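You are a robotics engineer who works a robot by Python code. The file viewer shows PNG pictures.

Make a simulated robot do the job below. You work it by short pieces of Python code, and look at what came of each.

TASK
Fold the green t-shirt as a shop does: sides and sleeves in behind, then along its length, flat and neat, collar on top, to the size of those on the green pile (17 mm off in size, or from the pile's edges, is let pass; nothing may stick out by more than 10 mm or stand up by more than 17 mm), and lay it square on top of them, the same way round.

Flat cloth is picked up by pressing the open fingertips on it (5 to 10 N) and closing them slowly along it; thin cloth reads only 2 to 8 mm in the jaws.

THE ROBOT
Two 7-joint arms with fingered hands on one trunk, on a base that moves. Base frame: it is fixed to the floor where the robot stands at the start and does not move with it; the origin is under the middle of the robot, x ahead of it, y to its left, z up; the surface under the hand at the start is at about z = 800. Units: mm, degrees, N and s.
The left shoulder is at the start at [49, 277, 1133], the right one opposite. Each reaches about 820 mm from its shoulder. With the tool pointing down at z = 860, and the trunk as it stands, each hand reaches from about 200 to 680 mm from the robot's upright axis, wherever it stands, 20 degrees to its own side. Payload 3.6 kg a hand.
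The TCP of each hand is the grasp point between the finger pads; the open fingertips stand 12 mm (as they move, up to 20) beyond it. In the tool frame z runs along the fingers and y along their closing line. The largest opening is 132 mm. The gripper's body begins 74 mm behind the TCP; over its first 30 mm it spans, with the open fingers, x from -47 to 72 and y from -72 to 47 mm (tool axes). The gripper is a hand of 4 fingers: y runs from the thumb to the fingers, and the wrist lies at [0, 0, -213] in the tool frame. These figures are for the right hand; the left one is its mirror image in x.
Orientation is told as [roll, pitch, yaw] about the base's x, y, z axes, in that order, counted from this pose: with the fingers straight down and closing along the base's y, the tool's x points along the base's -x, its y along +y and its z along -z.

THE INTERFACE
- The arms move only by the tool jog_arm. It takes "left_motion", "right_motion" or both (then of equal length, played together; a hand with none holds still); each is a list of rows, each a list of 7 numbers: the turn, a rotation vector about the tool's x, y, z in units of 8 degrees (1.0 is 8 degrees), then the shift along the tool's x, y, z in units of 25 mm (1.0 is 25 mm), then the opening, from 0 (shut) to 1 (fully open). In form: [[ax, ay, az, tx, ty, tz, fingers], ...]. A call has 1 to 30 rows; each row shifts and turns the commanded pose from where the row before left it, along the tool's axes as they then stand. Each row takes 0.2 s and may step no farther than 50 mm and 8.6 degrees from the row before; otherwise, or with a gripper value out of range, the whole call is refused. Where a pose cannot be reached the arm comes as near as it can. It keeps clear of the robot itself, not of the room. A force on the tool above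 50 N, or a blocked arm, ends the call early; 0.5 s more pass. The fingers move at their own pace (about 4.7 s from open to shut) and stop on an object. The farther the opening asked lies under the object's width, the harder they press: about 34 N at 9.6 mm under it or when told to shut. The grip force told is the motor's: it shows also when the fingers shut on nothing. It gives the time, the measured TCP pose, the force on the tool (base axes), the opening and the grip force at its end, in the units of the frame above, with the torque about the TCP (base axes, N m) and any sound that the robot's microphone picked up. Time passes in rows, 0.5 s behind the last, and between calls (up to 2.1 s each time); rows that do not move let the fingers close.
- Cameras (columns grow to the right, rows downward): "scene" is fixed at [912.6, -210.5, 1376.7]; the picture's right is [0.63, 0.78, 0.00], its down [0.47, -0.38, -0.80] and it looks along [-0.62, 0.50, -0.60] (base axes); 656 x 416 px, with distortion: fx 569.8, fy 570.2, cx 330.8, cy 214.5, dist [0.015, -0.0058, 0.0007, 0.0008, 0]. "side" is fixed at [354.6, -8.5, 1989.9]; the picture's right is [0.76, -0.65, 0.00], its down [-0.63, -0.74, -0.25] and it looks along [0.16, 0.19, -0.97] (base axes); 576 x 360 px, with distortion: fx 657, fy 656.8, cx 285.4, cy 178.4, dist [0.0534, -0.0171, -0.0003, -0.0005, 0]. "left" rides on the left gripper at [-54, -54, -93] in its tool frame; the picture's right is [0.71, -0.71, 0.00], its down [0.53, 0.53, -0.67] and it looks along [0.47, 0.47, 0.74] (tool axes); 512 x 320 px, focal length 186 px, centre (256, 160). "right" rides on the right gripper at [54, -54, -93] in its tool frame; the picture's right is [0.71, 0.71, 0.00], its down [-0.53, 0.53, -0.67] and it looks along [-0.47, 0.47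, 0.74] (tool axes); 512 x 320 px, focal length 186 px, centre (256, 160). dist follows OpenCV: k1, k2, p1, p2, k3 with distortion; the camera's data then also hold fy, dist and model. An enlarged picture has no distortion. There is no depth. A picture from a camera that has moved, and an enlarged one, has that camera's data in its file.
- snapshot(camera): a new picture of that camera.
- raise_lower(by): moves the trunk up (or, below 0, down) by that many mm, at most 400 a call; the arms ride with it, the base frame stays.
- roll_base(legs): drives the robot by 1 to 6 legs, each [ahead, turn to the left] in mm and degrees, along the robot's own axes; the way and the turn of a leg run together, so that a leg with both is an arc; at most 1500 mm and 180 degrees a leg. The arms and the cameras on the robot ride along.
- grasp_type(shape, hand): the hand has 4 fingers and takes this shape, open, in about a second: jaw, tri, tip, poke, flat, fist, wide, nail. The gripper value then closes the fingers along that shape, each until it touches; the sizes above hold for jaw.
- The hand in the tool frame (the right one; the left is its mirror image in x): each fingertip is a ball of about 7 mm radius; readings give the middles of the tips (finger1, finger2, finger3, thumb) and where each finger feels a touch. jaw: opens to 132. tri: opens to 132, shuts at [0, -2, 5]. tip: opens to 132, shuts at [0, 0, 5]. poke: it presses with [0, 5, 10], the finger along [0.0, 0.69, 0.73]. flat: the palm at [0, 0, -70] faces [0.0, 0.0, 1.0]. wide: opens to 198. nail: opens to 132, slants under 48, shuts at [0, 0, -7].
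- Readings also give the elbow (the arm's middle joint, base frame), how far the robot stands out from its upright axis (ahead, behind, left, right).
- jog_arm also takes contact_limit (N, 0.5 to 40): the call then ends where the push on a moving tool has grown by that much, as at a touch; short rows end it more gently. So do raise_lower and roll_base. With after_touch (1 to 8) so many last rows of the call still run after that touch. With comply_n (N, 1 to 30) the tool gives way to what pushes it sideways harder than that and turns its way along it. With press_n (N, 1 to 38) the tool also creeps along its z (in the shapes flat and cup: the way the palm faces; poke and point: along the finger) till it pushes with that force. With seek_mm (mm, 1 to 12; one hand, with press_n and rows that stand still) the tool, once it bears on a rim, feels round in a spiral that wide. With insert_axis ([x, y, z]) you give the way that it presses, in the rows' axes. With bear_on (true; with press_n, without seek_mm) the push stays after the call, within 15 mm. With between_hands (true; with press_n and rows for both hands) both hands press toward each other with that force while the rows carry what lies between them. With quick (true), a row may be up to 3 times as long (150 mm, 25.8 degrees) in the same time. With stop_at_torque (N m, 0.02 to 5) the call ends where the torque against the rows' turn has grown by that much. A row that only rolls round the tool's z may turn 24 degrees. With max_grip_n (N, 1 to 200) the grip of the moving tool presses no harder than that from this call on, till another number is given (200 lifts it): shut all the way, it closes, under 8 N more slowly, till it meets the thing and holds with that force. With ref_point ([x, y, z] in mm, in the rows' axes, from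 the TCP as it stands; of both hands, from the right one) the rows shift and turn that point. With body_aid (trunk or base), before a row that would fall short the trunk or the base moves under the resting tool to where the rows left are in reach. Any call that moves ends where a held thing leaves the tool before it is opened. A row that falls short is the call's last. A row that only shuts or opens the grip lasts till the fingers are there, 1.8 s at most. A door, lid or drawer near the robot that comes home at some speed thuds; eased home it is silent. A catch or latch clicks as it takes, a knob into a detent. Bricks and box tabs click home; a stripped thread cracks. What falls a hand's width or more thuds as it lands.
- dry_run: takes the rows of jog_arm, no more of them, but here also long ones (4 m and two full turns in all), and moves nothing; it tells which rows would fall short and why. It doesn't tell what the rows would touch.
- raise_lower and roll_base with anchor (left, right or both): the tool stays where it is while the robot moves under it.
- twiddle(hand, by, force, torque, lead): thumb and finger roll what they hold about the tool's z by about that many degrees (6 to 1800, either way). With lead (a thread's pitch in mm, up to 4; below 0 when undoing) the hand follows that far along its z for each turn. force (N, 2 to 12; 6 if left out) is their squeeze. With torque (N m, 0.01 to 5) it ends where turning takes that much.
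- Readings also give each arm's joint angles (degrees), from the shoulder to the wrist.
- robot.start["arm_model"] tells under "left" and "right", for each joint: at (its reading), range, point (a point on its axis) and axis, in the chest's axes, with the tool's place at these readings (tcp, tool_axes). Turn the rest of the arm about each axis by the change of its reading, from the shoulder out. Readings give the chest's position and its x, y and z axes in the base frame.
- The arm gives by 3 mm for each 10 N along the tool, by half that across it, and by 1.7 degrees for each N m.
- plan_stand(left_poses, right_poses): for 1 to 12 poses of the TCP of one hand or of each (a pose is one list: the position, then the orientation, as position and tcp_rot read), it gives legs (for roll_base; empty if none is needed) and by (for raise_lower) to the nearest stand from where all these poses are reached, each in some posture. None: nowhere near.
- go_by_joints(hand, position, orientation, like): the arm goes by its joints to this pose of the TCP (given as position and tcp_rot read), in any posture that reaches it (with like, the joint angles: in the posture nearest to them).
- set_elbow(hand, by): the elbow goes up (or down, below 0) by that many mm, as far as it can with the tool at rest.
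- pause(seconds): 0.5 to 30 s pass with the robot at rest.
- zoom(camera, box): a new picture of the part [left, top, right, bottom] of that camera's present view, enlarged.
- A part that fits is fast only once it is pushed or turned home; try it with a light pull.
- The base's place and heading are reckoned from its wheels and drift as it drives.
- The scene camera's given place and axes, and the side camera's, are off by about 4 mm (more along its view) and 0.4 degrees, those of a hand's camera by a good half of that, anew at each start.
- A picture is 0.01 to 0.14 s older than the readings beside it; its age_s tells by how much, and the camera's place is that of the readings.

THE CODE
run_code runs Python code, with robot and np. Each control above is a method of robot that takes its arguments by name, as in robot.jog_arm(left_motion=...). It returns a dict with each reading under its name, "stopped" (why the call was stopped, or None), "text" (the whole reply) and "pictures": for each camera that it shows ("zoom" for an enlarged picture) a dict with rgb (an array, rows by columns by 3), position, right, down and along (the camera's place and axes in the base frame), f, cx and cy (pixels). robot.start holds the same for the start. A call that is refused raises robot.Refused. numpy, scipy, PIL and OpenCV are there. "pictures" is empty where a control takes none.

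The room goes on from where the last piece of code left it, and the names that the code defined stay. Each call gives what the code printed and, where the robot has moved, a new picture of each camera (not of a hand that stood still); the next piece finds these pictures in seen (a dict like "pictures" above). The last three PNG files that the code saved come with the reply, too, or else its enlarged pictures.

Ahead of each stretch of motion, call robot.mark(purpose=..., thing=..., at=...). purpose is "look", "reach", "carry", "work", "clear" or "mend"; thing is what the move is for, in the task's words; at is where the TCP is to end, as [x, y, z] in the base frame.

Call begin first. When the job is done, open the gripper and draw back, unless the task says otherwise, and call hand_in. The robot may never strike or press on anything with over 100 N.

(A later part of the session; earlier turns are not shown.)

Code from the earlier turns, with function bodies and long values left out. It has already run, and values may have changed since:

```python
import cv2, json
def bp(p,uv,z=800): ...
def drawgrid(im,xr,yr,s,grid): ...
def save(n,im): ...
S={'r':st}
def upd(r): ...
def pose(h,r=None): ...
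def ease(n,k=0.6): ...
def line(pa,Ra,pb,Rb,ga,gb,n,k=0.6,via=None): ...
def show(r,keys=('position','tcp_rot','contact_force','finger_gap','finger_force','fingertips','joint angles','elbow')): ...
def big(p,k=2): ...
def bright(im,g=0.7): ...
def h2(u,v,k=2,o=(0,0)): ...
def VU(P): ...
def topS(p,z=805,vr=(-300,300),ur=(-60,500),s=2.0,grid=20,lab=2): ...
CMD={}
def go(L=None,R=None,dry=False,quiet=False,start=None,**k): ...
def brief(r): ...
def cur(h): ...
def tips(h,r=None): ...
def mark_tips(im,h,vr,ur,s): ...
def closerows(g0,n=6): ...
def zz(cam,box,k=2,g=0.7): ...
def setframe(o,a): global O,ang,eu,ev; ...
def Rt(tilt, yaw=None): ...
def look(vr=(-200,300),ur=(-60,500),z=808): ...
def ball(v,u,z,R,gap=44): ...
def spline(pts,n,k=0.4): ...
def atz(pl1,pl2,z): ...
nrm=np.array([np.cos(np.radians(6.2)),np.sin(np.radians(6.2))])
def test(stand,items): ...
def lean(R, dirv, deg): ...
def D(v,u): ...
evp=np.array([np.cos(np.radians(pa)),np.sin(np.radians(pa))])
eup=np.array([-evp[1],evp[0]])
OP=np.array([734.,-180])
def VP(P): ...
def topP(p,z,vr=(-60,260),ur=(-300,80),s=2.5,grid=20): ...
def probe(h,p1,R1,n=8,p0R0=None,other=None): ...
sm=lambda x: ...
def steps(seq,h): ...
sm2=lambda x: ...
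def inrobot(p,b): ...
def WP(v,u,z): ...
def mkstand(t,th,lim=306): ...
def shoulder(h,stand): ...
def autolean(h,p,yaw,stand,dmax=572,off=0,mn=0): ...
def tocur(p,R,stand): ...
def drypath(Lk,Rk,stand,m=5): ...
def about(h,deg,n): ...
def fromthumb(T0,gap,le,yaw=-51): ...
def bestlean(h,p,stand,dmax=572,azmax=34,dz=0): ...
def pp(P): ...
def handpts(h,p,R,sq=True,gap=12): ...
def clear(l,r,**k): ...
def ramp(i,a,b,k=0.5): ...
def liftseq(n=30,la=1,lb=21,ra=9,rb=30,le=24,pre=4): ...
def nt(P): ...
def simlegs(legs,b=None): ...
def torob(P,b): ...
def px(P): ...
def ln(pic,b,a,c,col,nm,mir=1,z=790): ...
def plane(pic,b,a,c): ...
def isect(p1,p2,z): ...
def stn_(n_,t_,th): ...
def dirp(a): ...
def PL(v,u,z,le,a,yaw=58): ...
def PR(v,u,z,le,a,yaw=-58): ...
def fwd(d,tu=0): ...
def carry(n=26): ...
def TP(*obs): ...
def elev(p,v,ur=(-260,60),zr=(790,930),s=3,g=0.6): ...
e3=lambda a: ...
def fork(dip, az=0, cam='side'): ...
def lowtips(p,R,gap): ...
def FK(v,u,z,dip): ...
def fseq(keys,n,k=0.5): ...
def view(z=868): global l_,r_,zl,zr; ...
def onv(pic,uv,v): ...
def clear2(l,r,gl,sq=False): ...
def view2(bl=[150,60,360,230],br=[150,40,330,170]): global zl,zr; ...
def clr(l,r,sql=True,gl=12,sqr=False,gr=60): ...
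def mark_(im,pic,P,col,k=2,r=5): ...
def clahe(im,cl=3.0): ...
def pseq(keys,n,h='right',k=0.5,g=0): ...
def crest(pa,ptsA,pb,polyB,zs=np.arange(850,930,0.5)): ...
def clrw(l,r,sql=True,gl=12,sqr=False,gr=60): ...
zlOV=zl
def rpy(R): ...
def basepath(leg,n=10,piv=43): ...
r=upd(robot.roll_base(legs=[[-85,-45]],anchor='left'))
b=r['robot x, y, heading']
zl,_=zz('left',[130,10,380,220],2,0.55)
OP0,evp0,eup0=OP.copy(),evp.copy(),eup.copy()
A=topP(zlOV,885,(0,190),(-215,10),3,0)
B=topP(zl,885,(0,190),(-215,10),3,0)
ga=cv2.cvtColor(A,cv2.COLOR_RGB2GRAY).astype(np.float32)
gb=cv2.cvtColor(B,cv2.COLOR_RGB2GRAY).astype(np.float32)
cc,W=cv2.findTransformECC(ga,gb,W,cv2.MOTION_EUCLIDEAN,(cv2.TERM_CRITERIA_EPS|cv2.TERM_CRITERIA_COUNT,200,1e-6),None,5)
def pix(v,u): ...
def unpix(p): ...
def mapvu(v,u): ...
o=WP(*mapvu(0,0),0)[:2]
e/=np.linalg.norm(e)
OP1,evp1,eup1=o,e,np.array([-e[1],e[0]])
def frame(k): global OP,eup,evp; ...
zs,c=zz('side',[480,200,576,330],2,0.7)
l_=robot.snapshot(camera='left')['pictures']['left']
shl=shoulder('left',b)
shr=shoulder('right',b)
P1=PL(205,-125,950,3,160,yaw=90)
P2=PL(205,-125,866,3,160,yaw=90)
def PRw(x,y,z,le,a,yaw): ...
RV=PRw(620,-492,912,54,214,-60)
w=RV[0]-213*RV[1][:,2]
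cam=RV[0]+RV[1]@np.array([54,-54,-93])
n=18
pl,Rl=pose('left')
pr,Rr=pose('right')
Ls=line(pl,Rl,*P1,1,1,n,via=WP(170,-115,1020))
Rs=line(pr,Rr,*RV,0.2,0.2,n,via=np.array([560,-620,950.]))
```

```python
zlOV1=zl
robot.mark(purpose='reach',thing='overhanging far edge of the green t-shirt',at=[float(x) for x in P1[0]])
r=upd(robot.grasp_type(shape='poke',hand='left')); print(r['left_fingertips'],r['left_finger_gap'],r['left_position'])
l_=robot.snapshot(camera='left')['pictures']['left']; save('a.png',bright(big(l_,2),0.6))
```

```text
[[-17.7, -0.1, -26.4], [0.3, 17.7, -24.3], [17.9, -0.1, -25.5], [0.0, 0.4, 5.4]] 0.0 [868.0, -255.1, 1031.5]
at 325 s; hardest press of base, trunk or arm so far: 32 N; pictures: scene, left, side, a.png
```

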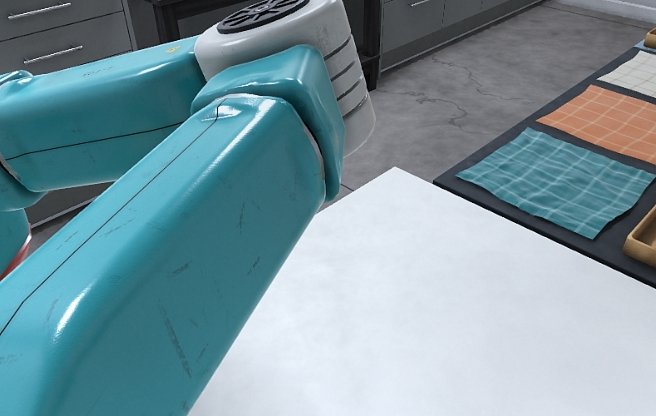

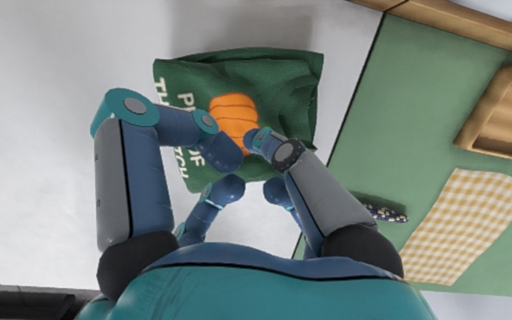

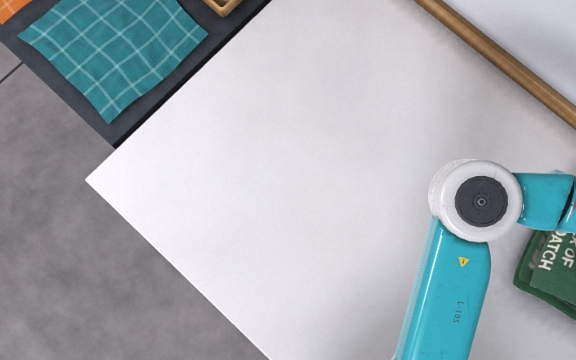

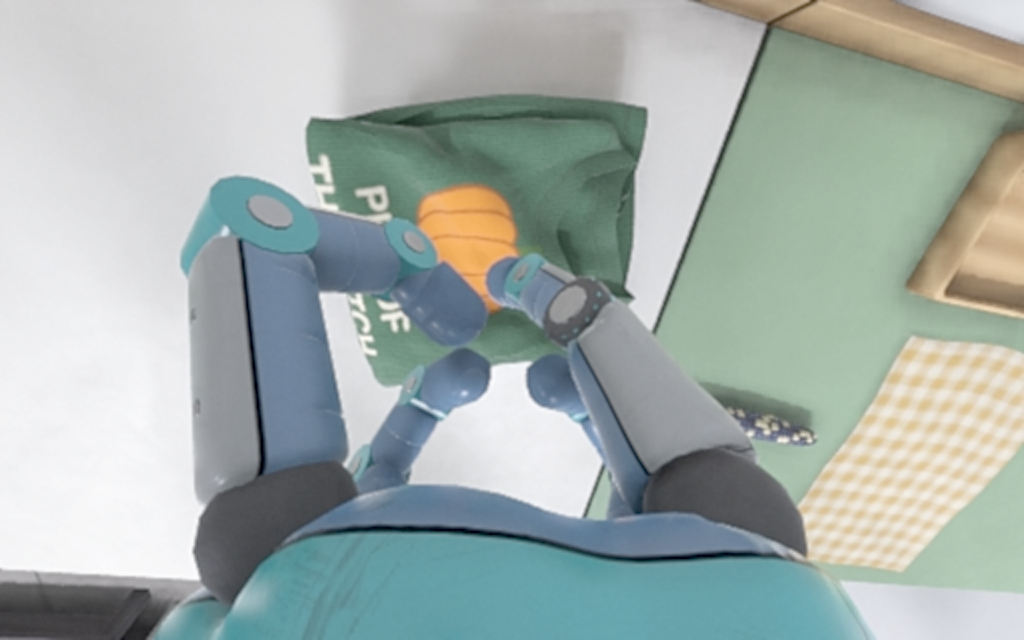

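```python
def toolray(uv):
    d=np.array([0.707,-0.707,0])*(uv[0]/2-256)/186+np.array([0.53,0.53,-0.67])*(uv[1]/2-160)/186+np.array([0.47,0.47,0.74]); return np.array([-54,-54,-93.]),d
def onplane(uv,ax,val):
    o,d=toolray(uv); return np.round(o+d*(val-o[ax])/d[ax],1)
print('f1 j2',onplane((268,210),1,-9),'j1',onplane((412,240),1,-7),'lowest',onplane((412,218),1,0),onplane((440,262),1,0),'tip',onplane((455,312),1,0))
print('th j2',onplane((570,302),0,-9),'j1',onplane((523,273),0,-7))
print('f2 j1',onplane((412,382),0,-7),onplane((415,365),0,0))
```

```text
f1 j2 [-62.7  -9.  -38.7] j1 [-39.7  -7.  -16.9] lowest [-39.9   0.    3.9] [-28.2   0.   -6. ] tip [-20.6   0.  -21.1]
th j2 [ -9.  -26.9 -30.3] j1 [ -7.  -11.6  -1.6]
f2 j1 [ -7.   41.5 -12.8] [ 0.  56.9  8.7]
at 325 s; hardest press of base, trunk or arm so far: 32 N; pictures: none, as the robot has not moved
```

```python
P1=PL(212,-122,950,7,160,yaw=128)
robot.mark(purpose='reach',thing='overhanging far edge of the green t-shirt',at=[float(x) for x in P1[0]])
r=upd(robot.grasp_type(shape='flat',hand='left')); print(r['left_fingertips'],r['left_finger_gap'])
CMD['left']=CMD['right']=None
n=18
pl,Rl=pose('left'); pr,Rr=pose('right')
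Ls=line(pl,Rl,*P1,1,1,n,via=WP(175,-115,1015)); Rs=line(pr,Rr,*RV,0.2,0.2,n,via=np.array([560,-620,950.]))
print(steps(Ls,'left'),steps(Rs,'right'))
print([ (p+R@np.array([-58,-58,-100]))[:2]@nrm[:2]+22 for p,R,g in Ls][-8:])
d=go(Ls,Rs,dry=True); assert 'every row is in reach' in d['text']
r=go(Ls,Rs)
l_=robot.snapshot(camera='left')['pictures']['left']; save('a.png',bright(big(l_,2),0.55))
zrE,c=zz('right',[230,40,380,170],2,0.45); save('b.png',c)
print(VP(l_['position']),l_['position'],VP(zrE['position']),zrE['position'])
```

```text
[[-19.2, -0.1, 12.5], [0.1, 24.4, 14.1], [18.9, -0.5, 13.4], [0.0, 18.2, -2.4]] 126.0
(np.float64(6.3), np.float64(10.1)) (np.float64(4.5), np.float64(20.1))
[np.float64(946.7550740045245), np.float64(947.5526168481226), np.float64(947.708308577154), np.float64(947.4012407374746), np.float64(946.8101122229658), np.float64(946.0958576720776), np.float64(945.3907750970594), np.float64(944.7937012342701)]
every row is in reach
left fingertips at the last pose, as now bent (base frame): [[960.0, -223.0, 936.0], [964.0, -253.0, 935.0], [992.0, -243.0, 939.0], [965.0, -248.0, 952.0]]
right fingertips at the last pose, as now bent (base frame): [[541.0, -438.0, 922.0], [630.0, -480.0, 925.0], [688.0, -554.0, 911.0], [614.0, -498.0, 893.0]]
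t 329.9 stopped None base [159.9, -363.4, -44.3] chest z 1114.3
left [974.6, -232.9, 949.8] vu [ 415.3 -221.6] [-3.6, 5.8, 147.4] F [0.1, -0.6, -0.5] gap 126.0 grip 0.0 q [84.7, 83.9, -95.4, 54.1, -71.5, 76.3, 87.4]
right [619.4, -491.6, 911.8] vu [  42.9 -454.9] [53.9, 2.9, -39.0] F [0.4, -0.4, 0.3] gap 25.4 grip 0.1 q [81.1, 7.8, -72.3, 70.5, 103.5, -38.5, -30.6]
{'hardest press of base, trunk or arm so far': '32 N', 'stops so far': 1}
[[210.4 -43.2]] [ 947.6 -158.6 1039.9] [[-325.8 -264.3]] [ 511.8 -541.3  925.2]
at 330 s; hardest press of base, trunk or arm so far: 32 N; pictures: scene, right, left, side, a.png, b.png
```

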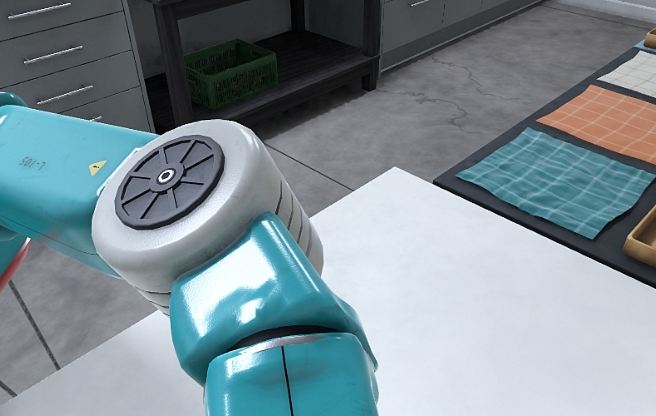

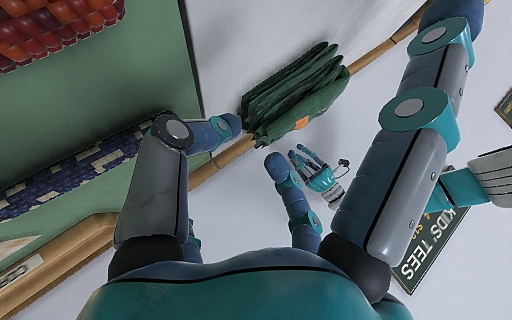

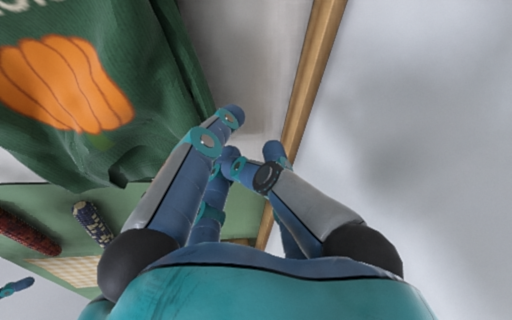

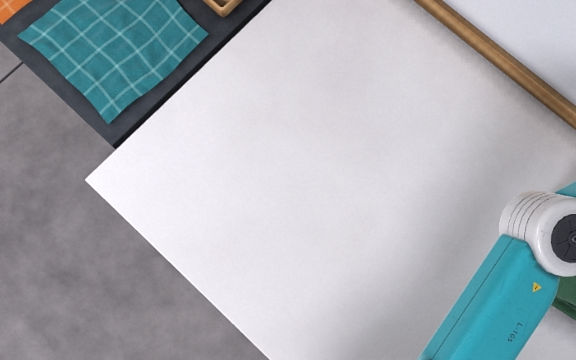

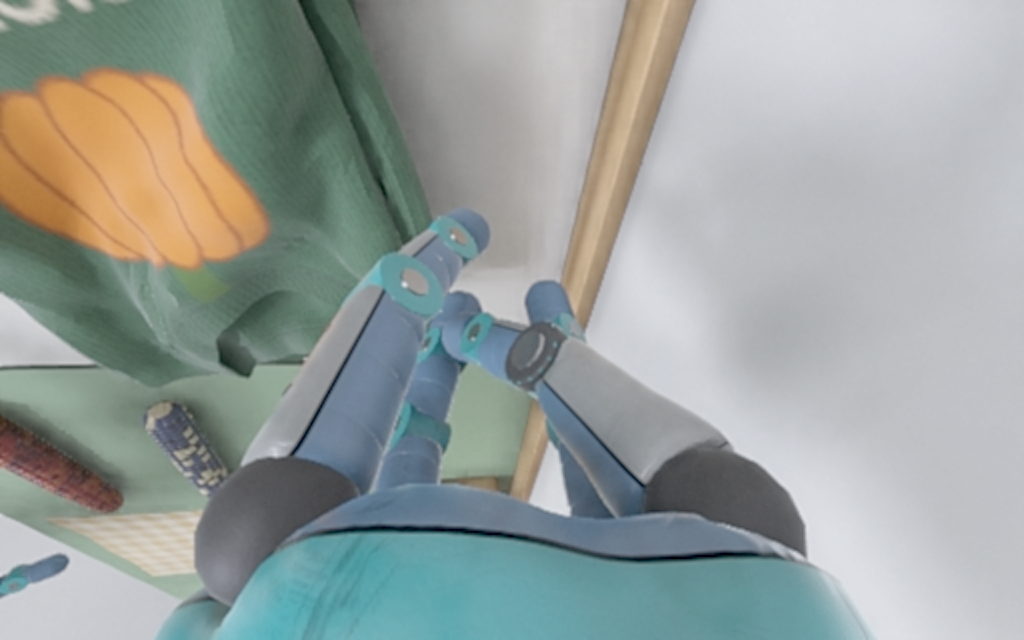

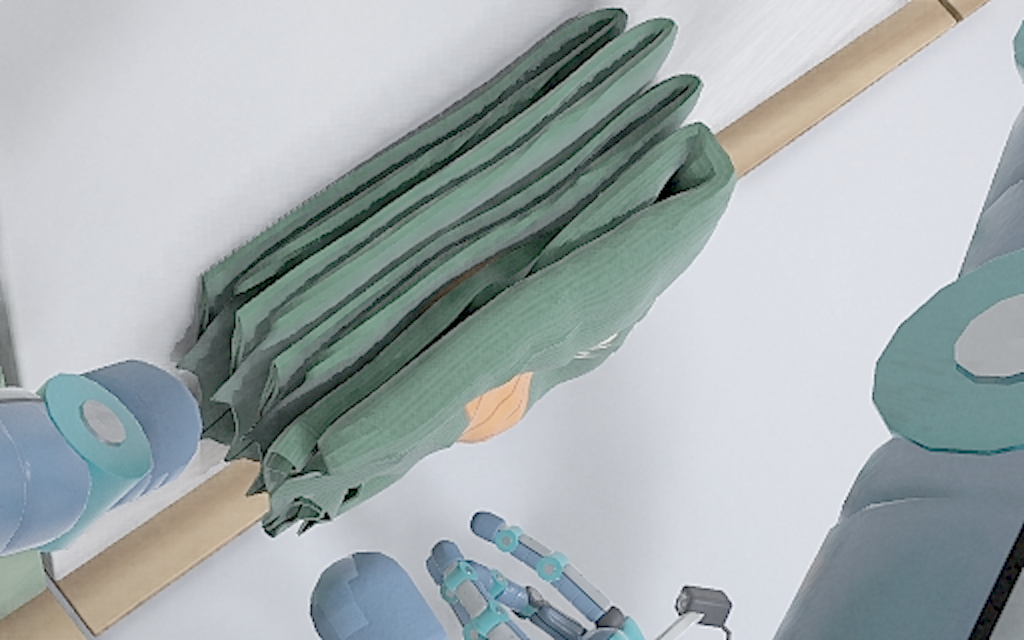

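```python
zlB,_=zz('left',[0,0,260,200],2,0.55)
def heightmap(pa,pb,vr=(-20,200),ur=(-220,10),s=1.5,zs=np.arange(850,925,1.0),win=19):
    def g(p,z):
        im=topP(p,z,vr,ur,s,0); x=cv2.cvtColor(im,cv2.COLOR_RGB2GRAY).astype(np.float32)
        x=np.log(x+10); return cv2.GaussianBlur(x,(0,0),0.8)-cv2.GaussianBlur(x,(0,0),6)
    C=[]
    for z in zs:
        a,b_=g(pa,z),g(pb,z); f=lambda x: cv2.GaussianBlur(x,(0,0),win/3)
        C.append(f(a*b_)/np.sqrt(f(a*a)*f(b_*b_)+1e-9))
    C=np.array(C); return zs[C.argmax(0)],C.max(0)
def showH(H,C,vr=(-20,200),ur=(-220,10),s=1.5,th=0.6,step=10):
    print('      '+' '.join('%4d'%u for u in range(ur[1]-10,ur[0],-step)))
    for v in range(vr[1]-10,vr[0],-step):
        row=[]
        for u in range(ur[1]-10,ur[0],-step):
            i,j=int((vr[1]-v)*s),int((ur[1]-u)*s); row.append('%4d'%(H[i,j]-800) if C[i,j]>th else '   .')
        print('%4d  '%v+' '.join(row))
H,C=heightmap(zlOV1,zlB); showH(H,C)
save('a.png',topP(zlB,885,(-20,220),(-230,10),3.6,20))
save('b.png',elev(zrE,0,(-250,30),(790,930),3.6,0.5))
save('c.png',elev(zrE,120,(-250,60),(790,930),3.2,0.5))
```

```text
0  -10  -20  -30  -40  -50  -60  -70  -80  -90 -100 -110 -120 -130 -140 -150 -160 -170 -180 -190 -200 -210
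 190     .    .    .    .    .    .    .    .    .   85   85   85    .    .    .    .    .    .    .    .    .    .
 180     .    .    .    .    .    .    .  112  113  116  117   55   53   53    .    .    .    .  109    .    .    .
 170     .    .    .    .    .    .   96   94   95   97   97   96   95    .    .    .    .    .    .    .    .    .
 160     .    .    .    .    .    .   96   94    .   97   97   96   95    .    .    .  117    .    .    .    .    .
 150     .    .    .    .    .    .    .    .    .    .  111  102   96    .    .    .    .    .    .    .    .    .
 140     .    .    .    .    .    .    .    .  114  114  117    .    .    .    .    .    .    .    .    .    .    .
 130     .    .    .    .    .    .    .    .  114  114  115    .    .    .    .    .    .    .    .    .    .    .
 120     .    .    .    .    .    .    .    .  112  113  113    .    .    .    .    .    .    .    .    .    .    .
 110     .    .    .    .    .    .   83    .    .    .   84   82   80   76    .    .    .    .    .    .    .    .
 100     .    .    .    .   88    .    .    .    .   83   82   80   74   91    .    .    .    .    .    .    .    .
  90     .    .    .    .    .    .    .    .    .    .   82   80    .    .    .   72   71   67    .    .    .    .
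  80     .    .    .    .    .    .   73  114   96   97   98    .    .    .    .    .   65   63    .    .    .    .
  70     .    .    .    .    .    .   72    .   50   96    .    .    .    .    .    .   62   59   56    .   73   73
  60     .    .    .    .    .    .   98   93   98   94   93    .    .    .    .    .    .   55   51   50    .   72
  50     .    .    .    .    .    .   90   93   66   66    .   91  100   99   75   98    .    .    .    .    .    .
  40     .    .    .    .    .    .   84   94    .    .    .   95   98    .   74   97    .    .    .    .    .    .
  30     .    .    .    .    .    .    .    .    .    .   69    .    .    .   92    .    .    .   87    .    .    .
  20     .    .    .    .    .    .    .    .    .    .    .    .    .    .  101  101   90   90   86    .   78   78
  10     .    .    .    .    .    .    .    .    .    .    .    .   53    .  100  100    .    .    .   80   78   78
   0     .    .    .    .    .    .    .    .    .    .    .    .    .    .    .  100    .    .   94    .    .    .
 -10     .    .    .    .    .    .    .    .    .    .    .    .    .   57    .    .    .    .    .    .    .    .
at 330 s; hardest press of base, trunk or arm so far: 32 N; pictures: a.png, b.png, c.png
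```

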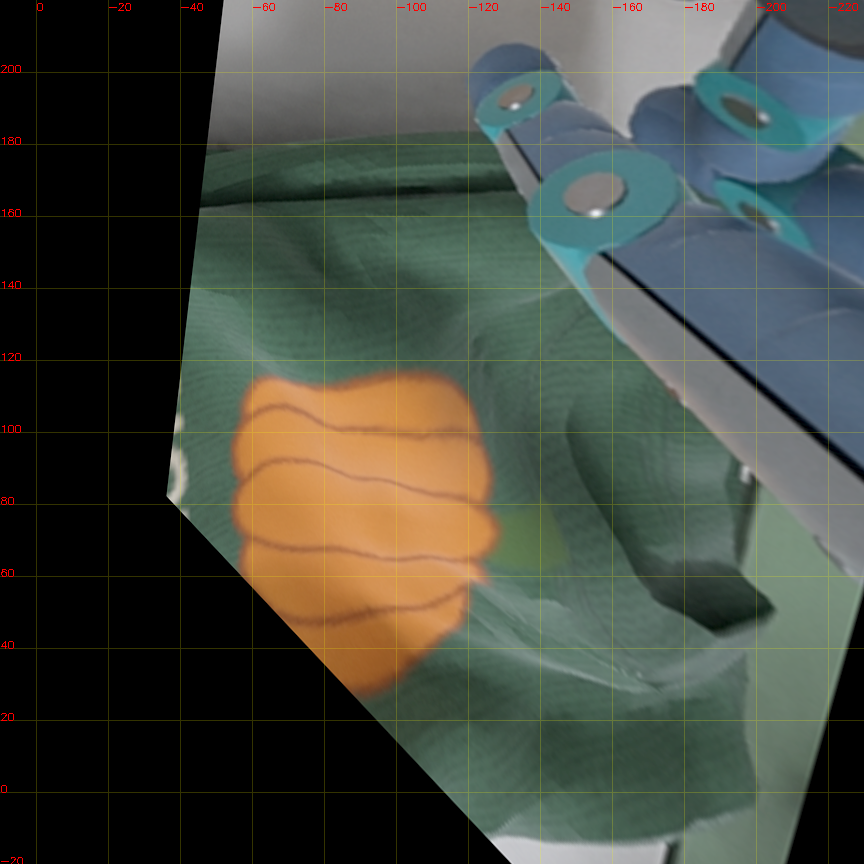

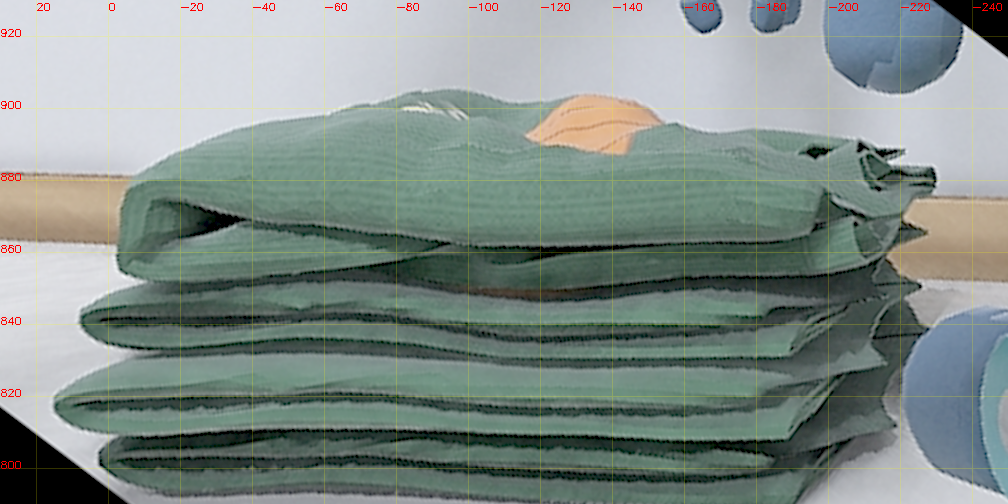

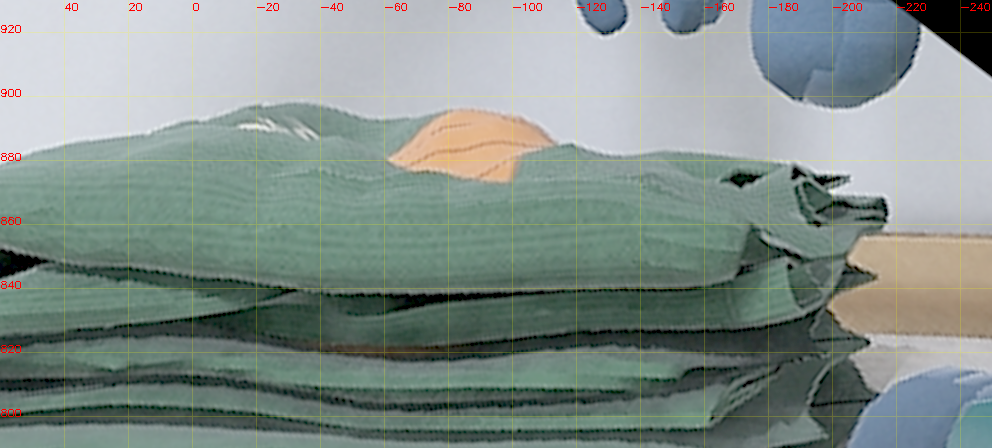

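```python
CMD['left']=CMD['right']=None
pl,Rl=pose('left')
P2=PL(220,-112,873,9,160,yaw=141)
Ls=line(pl,Rl,*P2,1,1,9,via=WP(220,-113,925))
print(steps(Ls,'left'),np.linalg.norm(P2[0]-213*P2[1][:,2]-shl).round())
print([(VP(P2[0]+P2[1]@np.array(t))[0].tolist(),round((P2[0]+P2[1]@np.array(t))[2])) for t in S['r']['left_fingertips']])
d=go(Ls,None,dry=True); assert 'every row is in reach' in d['text']
robot.mark(purpose='reach',thing='overhanging far edge of the green t-shirt',at=[float(x) for x in P2[0]])
r=go(Ls,None)
zl,c=zz('left',[100,0,340,200],2,0.5); save('a.png',c)
save('b.png',topP(zl,864,(130,230),(-220,-50),6,10))
zrE,c=zz('right',[230,40,380,170],2,0.45); save('c.png',elev(zrE,190,(-250,60),(790,930),3.2,0.5))
print(VP(zl['position']),zl['position'])
```

```text
(np.float64(1.9), np.float64(12.1)) 558.0
[([206.9, -101.8], 859), ([208.0, -130.3], 860), ([236.3, -124.6], 863), ([207.3, -126.8], 878)]
every row is in reach
left fingertips at the last pose, as now bent (base frame): [[965.0, -215.0, 859.0], [974.0, -243.0, 860.0], [998.0, -227.0, 863.0], [972.0, -240.0, 878.0]]
t 332.1 stopped None base [159.9, -363.4, -44.3] chest z 1114.3
left [979.6, -220.8, 872.8] vu [ 421.2 -209.9] [-2.8, 8.9, 160.2] F [0.2, -0.5, -0.4] gap 126.0 grip 0.1 q [75.3, 82.9, -96.3, 56.0, -70.1, 63.6, 100.5]
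right [619.3, -491.7, 911.7] vu [  42.8 -455. ] [53.9, 2.9, -39.0] F [0.4, -0.4, 0.5] gap 25.4 grip 0.0 q [81.1, 7.8, -72.3, 70.5, 103.5, -38.4, -30.5]
{'hardest press of base, trunk or arm so far': '32 N', 'stops so far': 1}
[[199.4 -31.6]] [ 933.4 -151.2  958.6]
at 332 s; hardest press of base, trunk or arm so far: 32 N; pictures: scene, left, side, a.png, b.png, c.png
```

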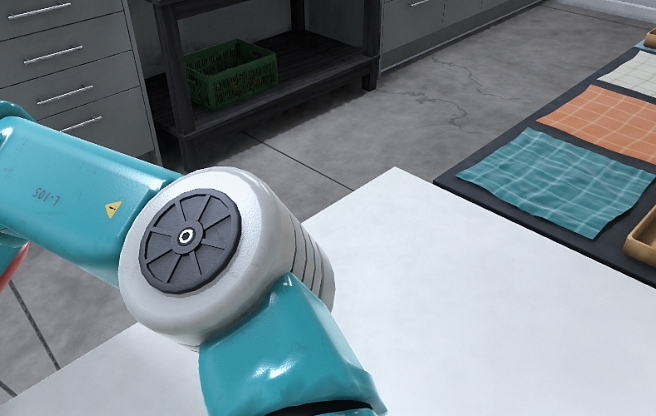

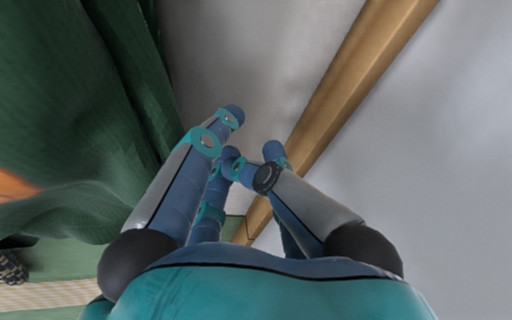

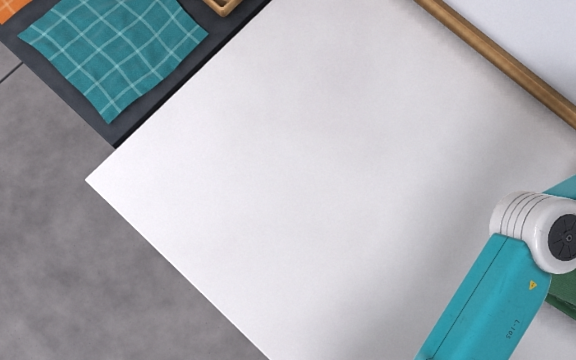

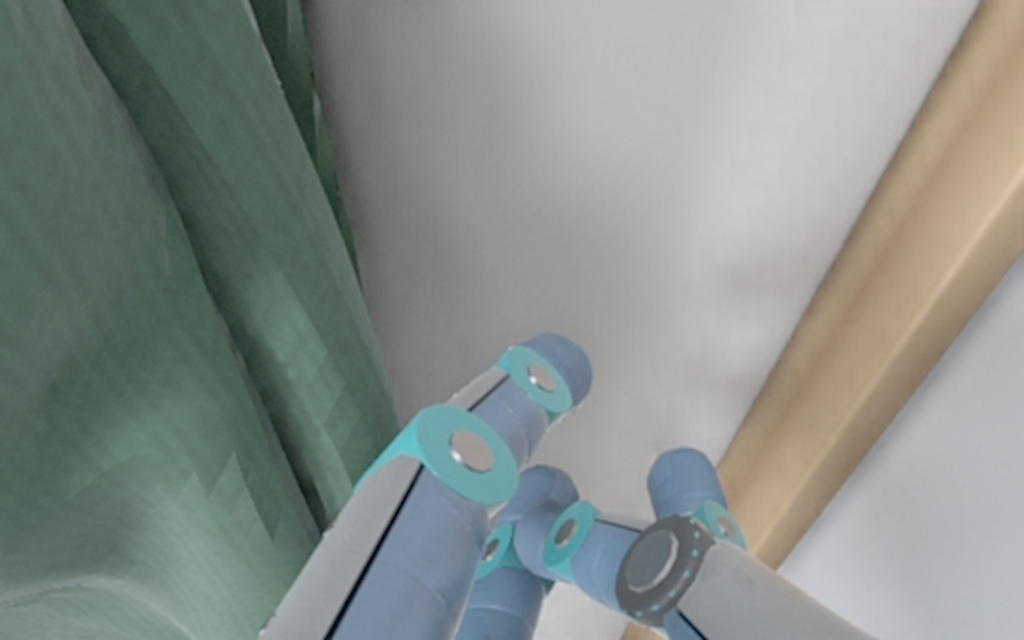

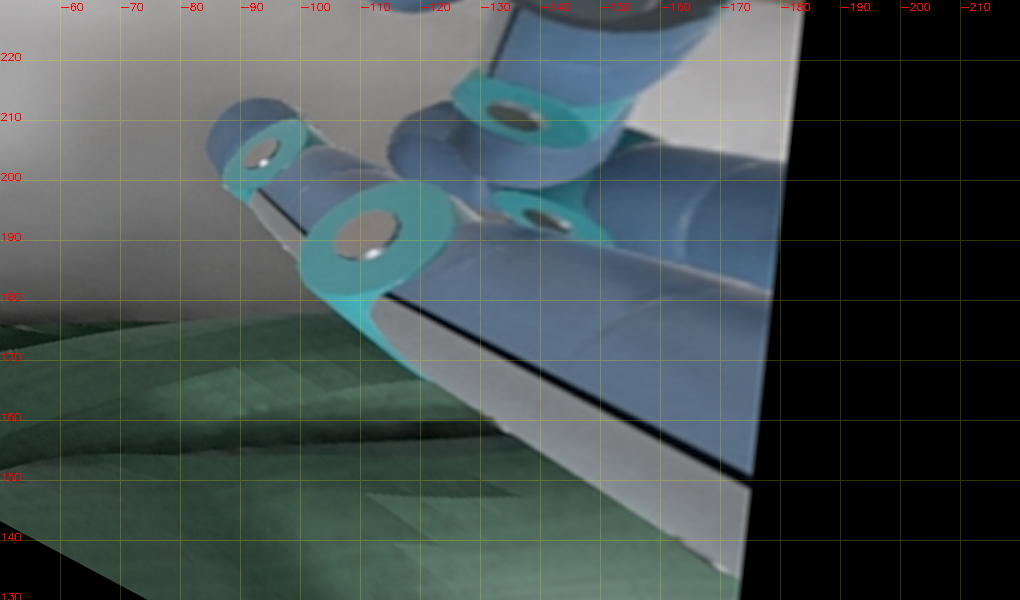

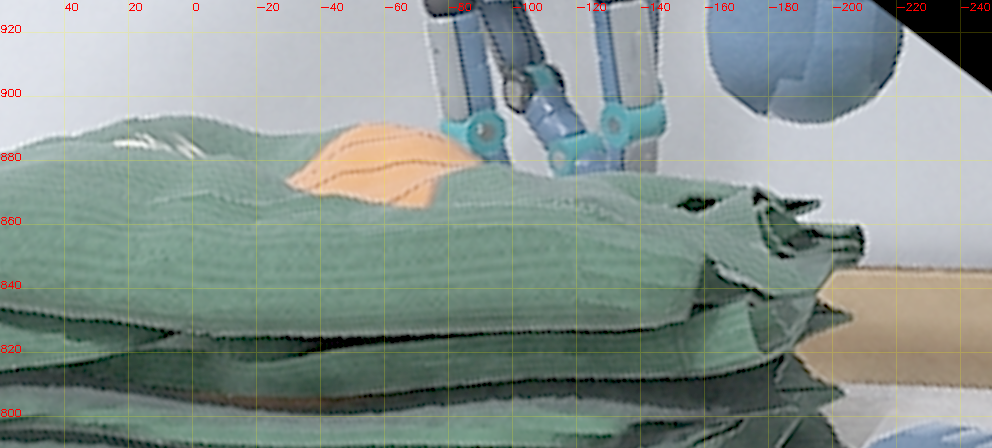

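```python
zq,c=zz('left',[110,0,230,130],2,0.35); save('a.png',clahe(c,3))
save('b.png',clahe(topP(zq,858,(140,200),(-130,-30),10,0),3))
im=drawgrid(np.ascontiguousarray(clahe(topP(zq,858,(140,200),(-130,-30),10,0),3)),(140,200),(-130,-30),10,10); save('b.png',im)
```

```text
at 332 s; hardest press of base, trunk or arm so far: 32 N; pictures: a.png, b.png
```

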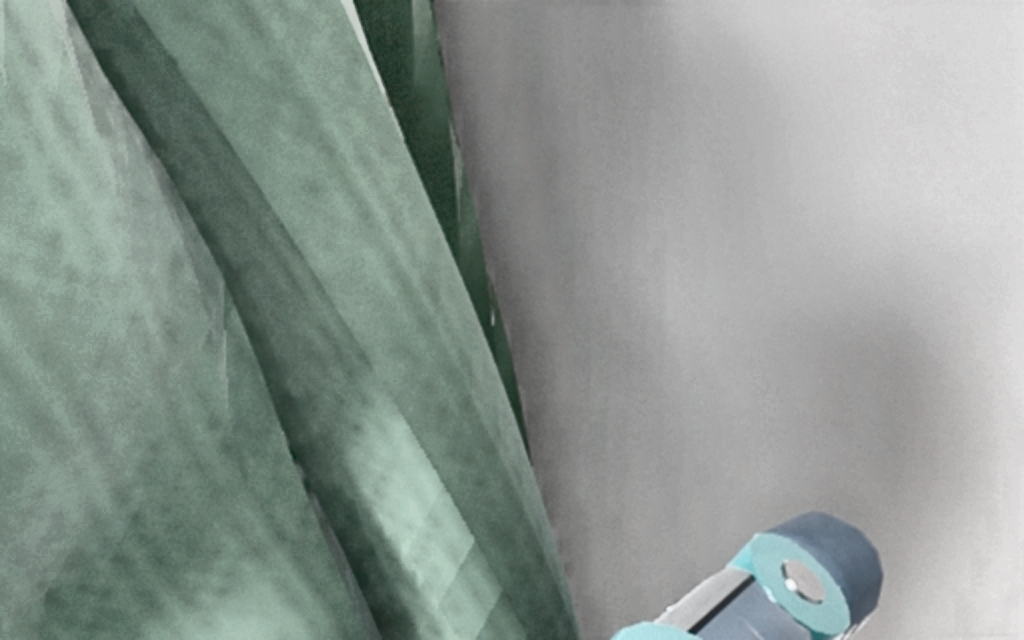

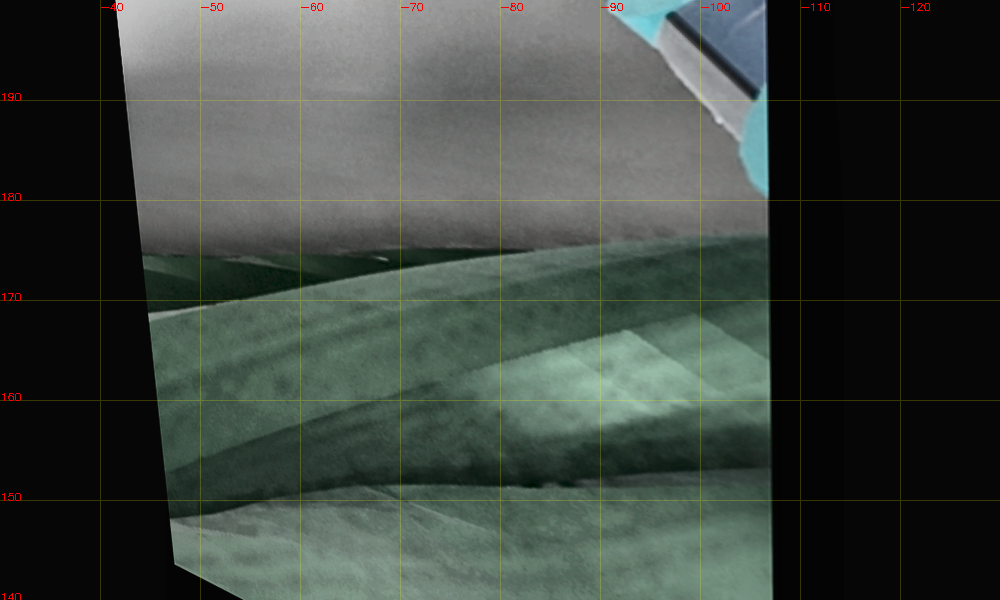

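```python
CMD['left']=CMD['right']=None
Ls=pseq([(220,-112,873,9,160,141),(204,-114,875,4,160,141),(190,-115,876,0,160,141)],9,h='left',g=1)
Ls+=[Ls[-1]]+pseq([(190,-115,876,0,160,141),(212,-115,877,6,160,141)],5,h='left',g=1)
print(steps(Ls,'left'),[np.linalg.norm(p-213*R[:,2]-shl).round() for p,R,g in Ls])
d=go(Ls,None,dry=True); assert 'every row is in reach' in d['text']
robot.mark(purpose='work',thing='overhanging far edge of the green t-shirt, tucked in',at=[float(x) for x in WP(190,-115,876)])
zq0=zl
r=go(Ls,None)
zl,c=zz('left',[60,0,300,200],2,0.5); save('a.png',c)
save('b.png',np.vstack([topP(zq0,868,(130,210),(-200,-30),6,10),topP(zl,868,(130,210),(-200,-30),6,10)]))
zrE,c=zz('right',[230,40,380,170],2,0.45); save('c.png',elev(zrE,120,(-250,60),(790,930),3.2,0.5))
print(VP(zl['position']),zl['position'])
```

```text
(np.float64(1.5), np.float64(5.6)) [np.float64(558.0), np.float64(559.0), np.float64(560.0), np.float64(561.0), np.float64(562.0), np.float64(563.0), np.float64(563.0), np.float64(563.0), np.float64(564.0), np.float64(564.0), np.float64(563.0), np.float64(563.0), np.float64(562.0), np.float64(562.0), np.float64(562.0)]
every row is in reach
left fingertips at the last pose, as now bent (base frame): [[957.0, -220.0, 864.0], [966.0, -249.0, 865.0], [990.0, -232.0, 866.0], [965.0, -245.0, 883.0]]
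t 335.6 stopped None base [159.9, -363.4, -44.3] chest z 1114.3
left [972.3, -225.6, 877.2] vu [ 413.5 -214.2] [-2.0, 5.6, 160.2] F [-0.2, -0.5, -0.6] gap 126.0 grip 0.1 q [75.9, 81.4, -95.6, 53.5, -68.8, 68.3, 99.2]
right [619.3, -491.7, 911.7] vu [  42.8 -455. ] [53.9, 2.9, -39.0] F [0.5, -0.4, 0.4] gap 25.4 grip 0.1 q [81.1, 7.8, -72.3, 70.5, 103.5, -38.4, -30.5]
{'hardest press of base, trunk or arm so far': '32 N', 'stops so far': 1}
[[195.4 -36.3]] [ 931.1 -156.9  966.1]
at 336 s; hardest press of base, trunk or arm so far: 32 N; pictures: scene, left, side, a.png, b.png, c.png
```

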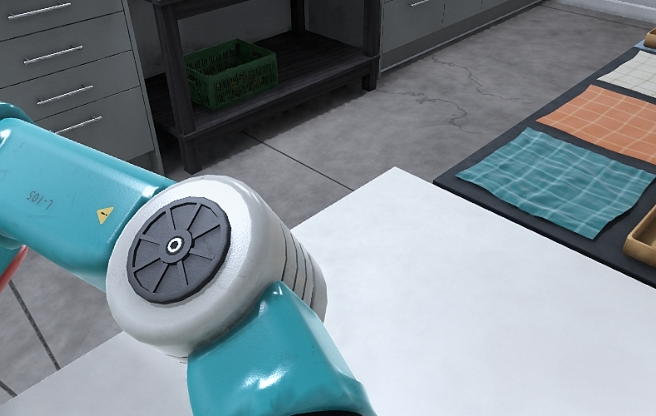

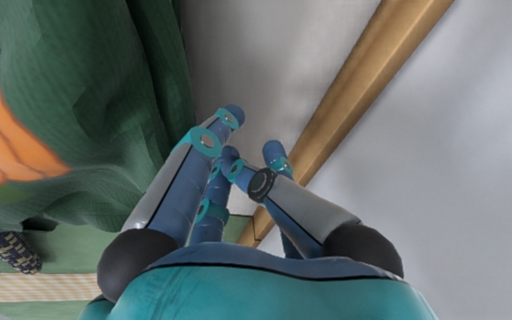

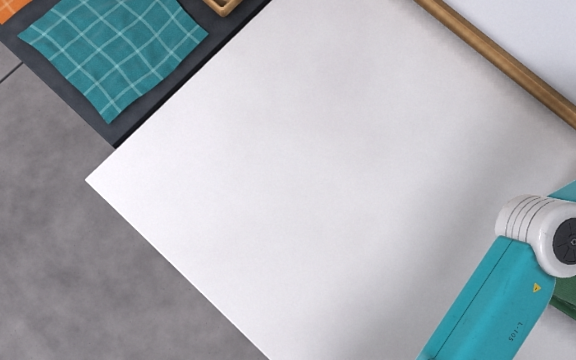

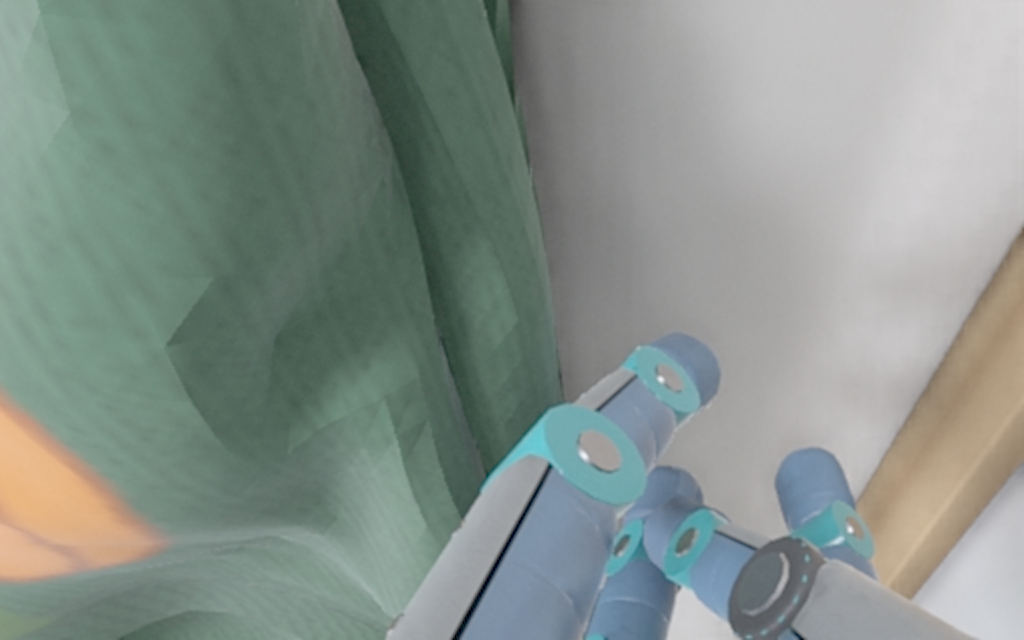

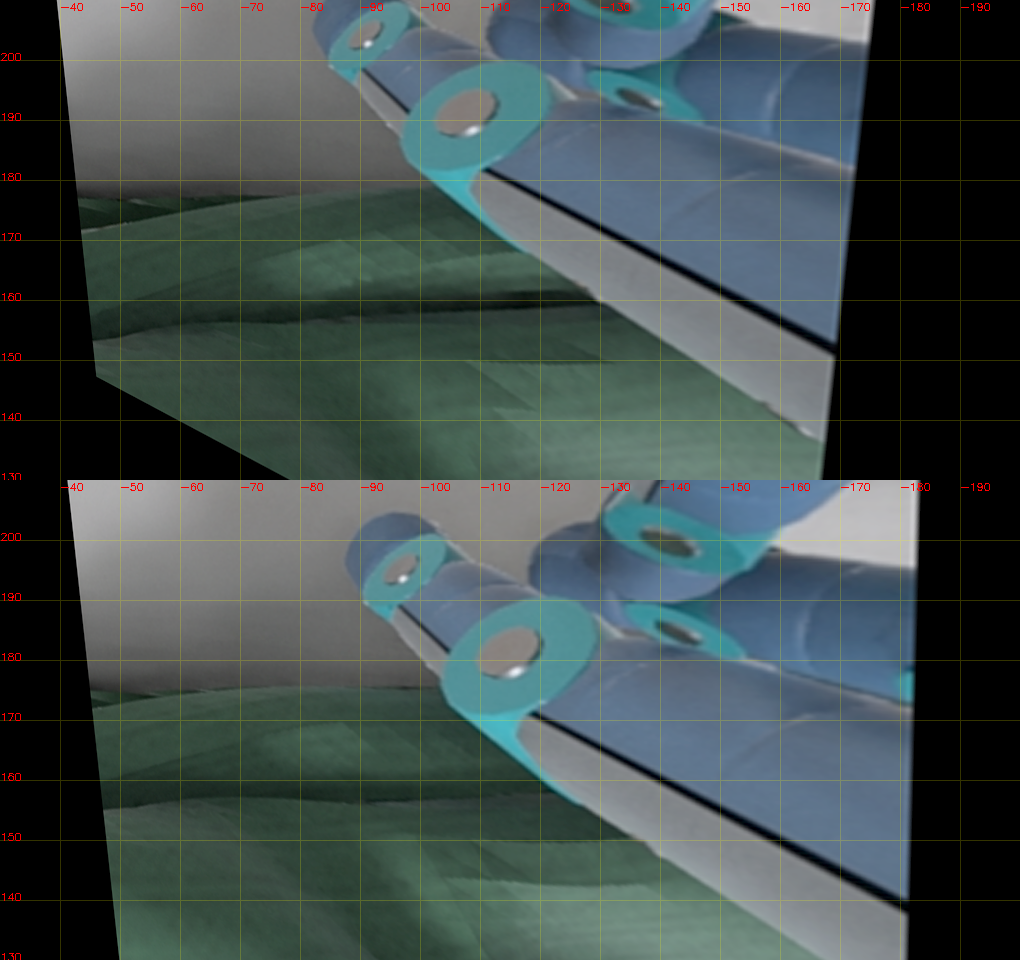

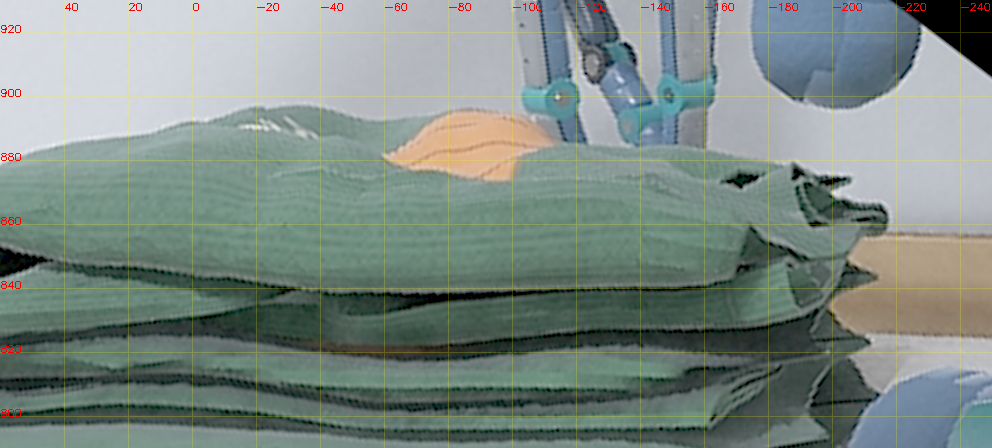

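```python
CMD['left']=CMD['right']=None
Ls=pseq([(212,-115,877,6,160,141),(212,-110,915,5,160,132),(190,-92,948,2,160,105),(168,-82,950,0,160,90)],13,h='left',g=1)
print(steps(Ls,'left'),[np.linalg.norm(p-213*R[:,2]-shl).round() for p,R,g in Ls])
d=go(Ls,None,dry=True); assert 'every row is in reach' in d['text']
robot.mark(purpose='reach',thing='far edge of the upper half of the green t-shirt',at=[float(x) for x in Ls[-1][0]])
r=go(Ls,None)
r=upd(robot.grasp_type(shape='tip',hand='left'))
zlC,c=zz('left',[90,0,400,220],2,0.5); save('a.png',c)
save('b.png',topP(zlC,888,(60,200),(-220,20),4.2,10))
print(VP(zlC['position']),zlC['position'])
```

```text
(np.float64(7.3), np.float64(11.9)) [np.float64(562.0), np.float64(561.0), np.float64(561.0), np.float64(562.0), np.float64(562.0), np.float64(561.0), np.float64(558.0), np.float64(553.0), np.float64(549.0), np.float64(544.0), np.float64(539.0), np.float64(534.0), np.float64(530.0)]
every row is in reach
left fingertips at the last pose, as now bent (base frame): [[914.0, -193.0, 938.0], [897.0, -218.0, 936.0], [926.0, -227.0, 937.0], [901.0, -216.0, 955.0]]
t 338.6 stopped None base [159.9, -363.4, -44.3] chest z 1114.3
left [919.7, -209.3, 950.5] vu [ 362.2 -194.3] [0.1, -0.1, 109.7] F [-0.1, -0.5, -0.6] gap 126.0 grip 0.1 q [81.4, 92.6, -90.2, 67.4, -71.1, 81.8, 53.7]
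right [619.1, -491.5, 911.8] vu [  42.6 -454.8] [53.9, 2.9, -39.0] F [0.6, -0.3, 0.6] gap 25.4 grip 0.1 q [81.1, 7.8, -72.3, 70.5, 103.5, -38.4, -30.5]
{'hardest press of base, trunk or arm so far': '32 N', 'stops so far': 1}
[[221.8 -28.1]] [ 953.4 -140.6 1043.4]
at 339 s; hardest press of base, trunk or arm so far: 32 N; pictures: scene, left, side, a.png, b.png
```

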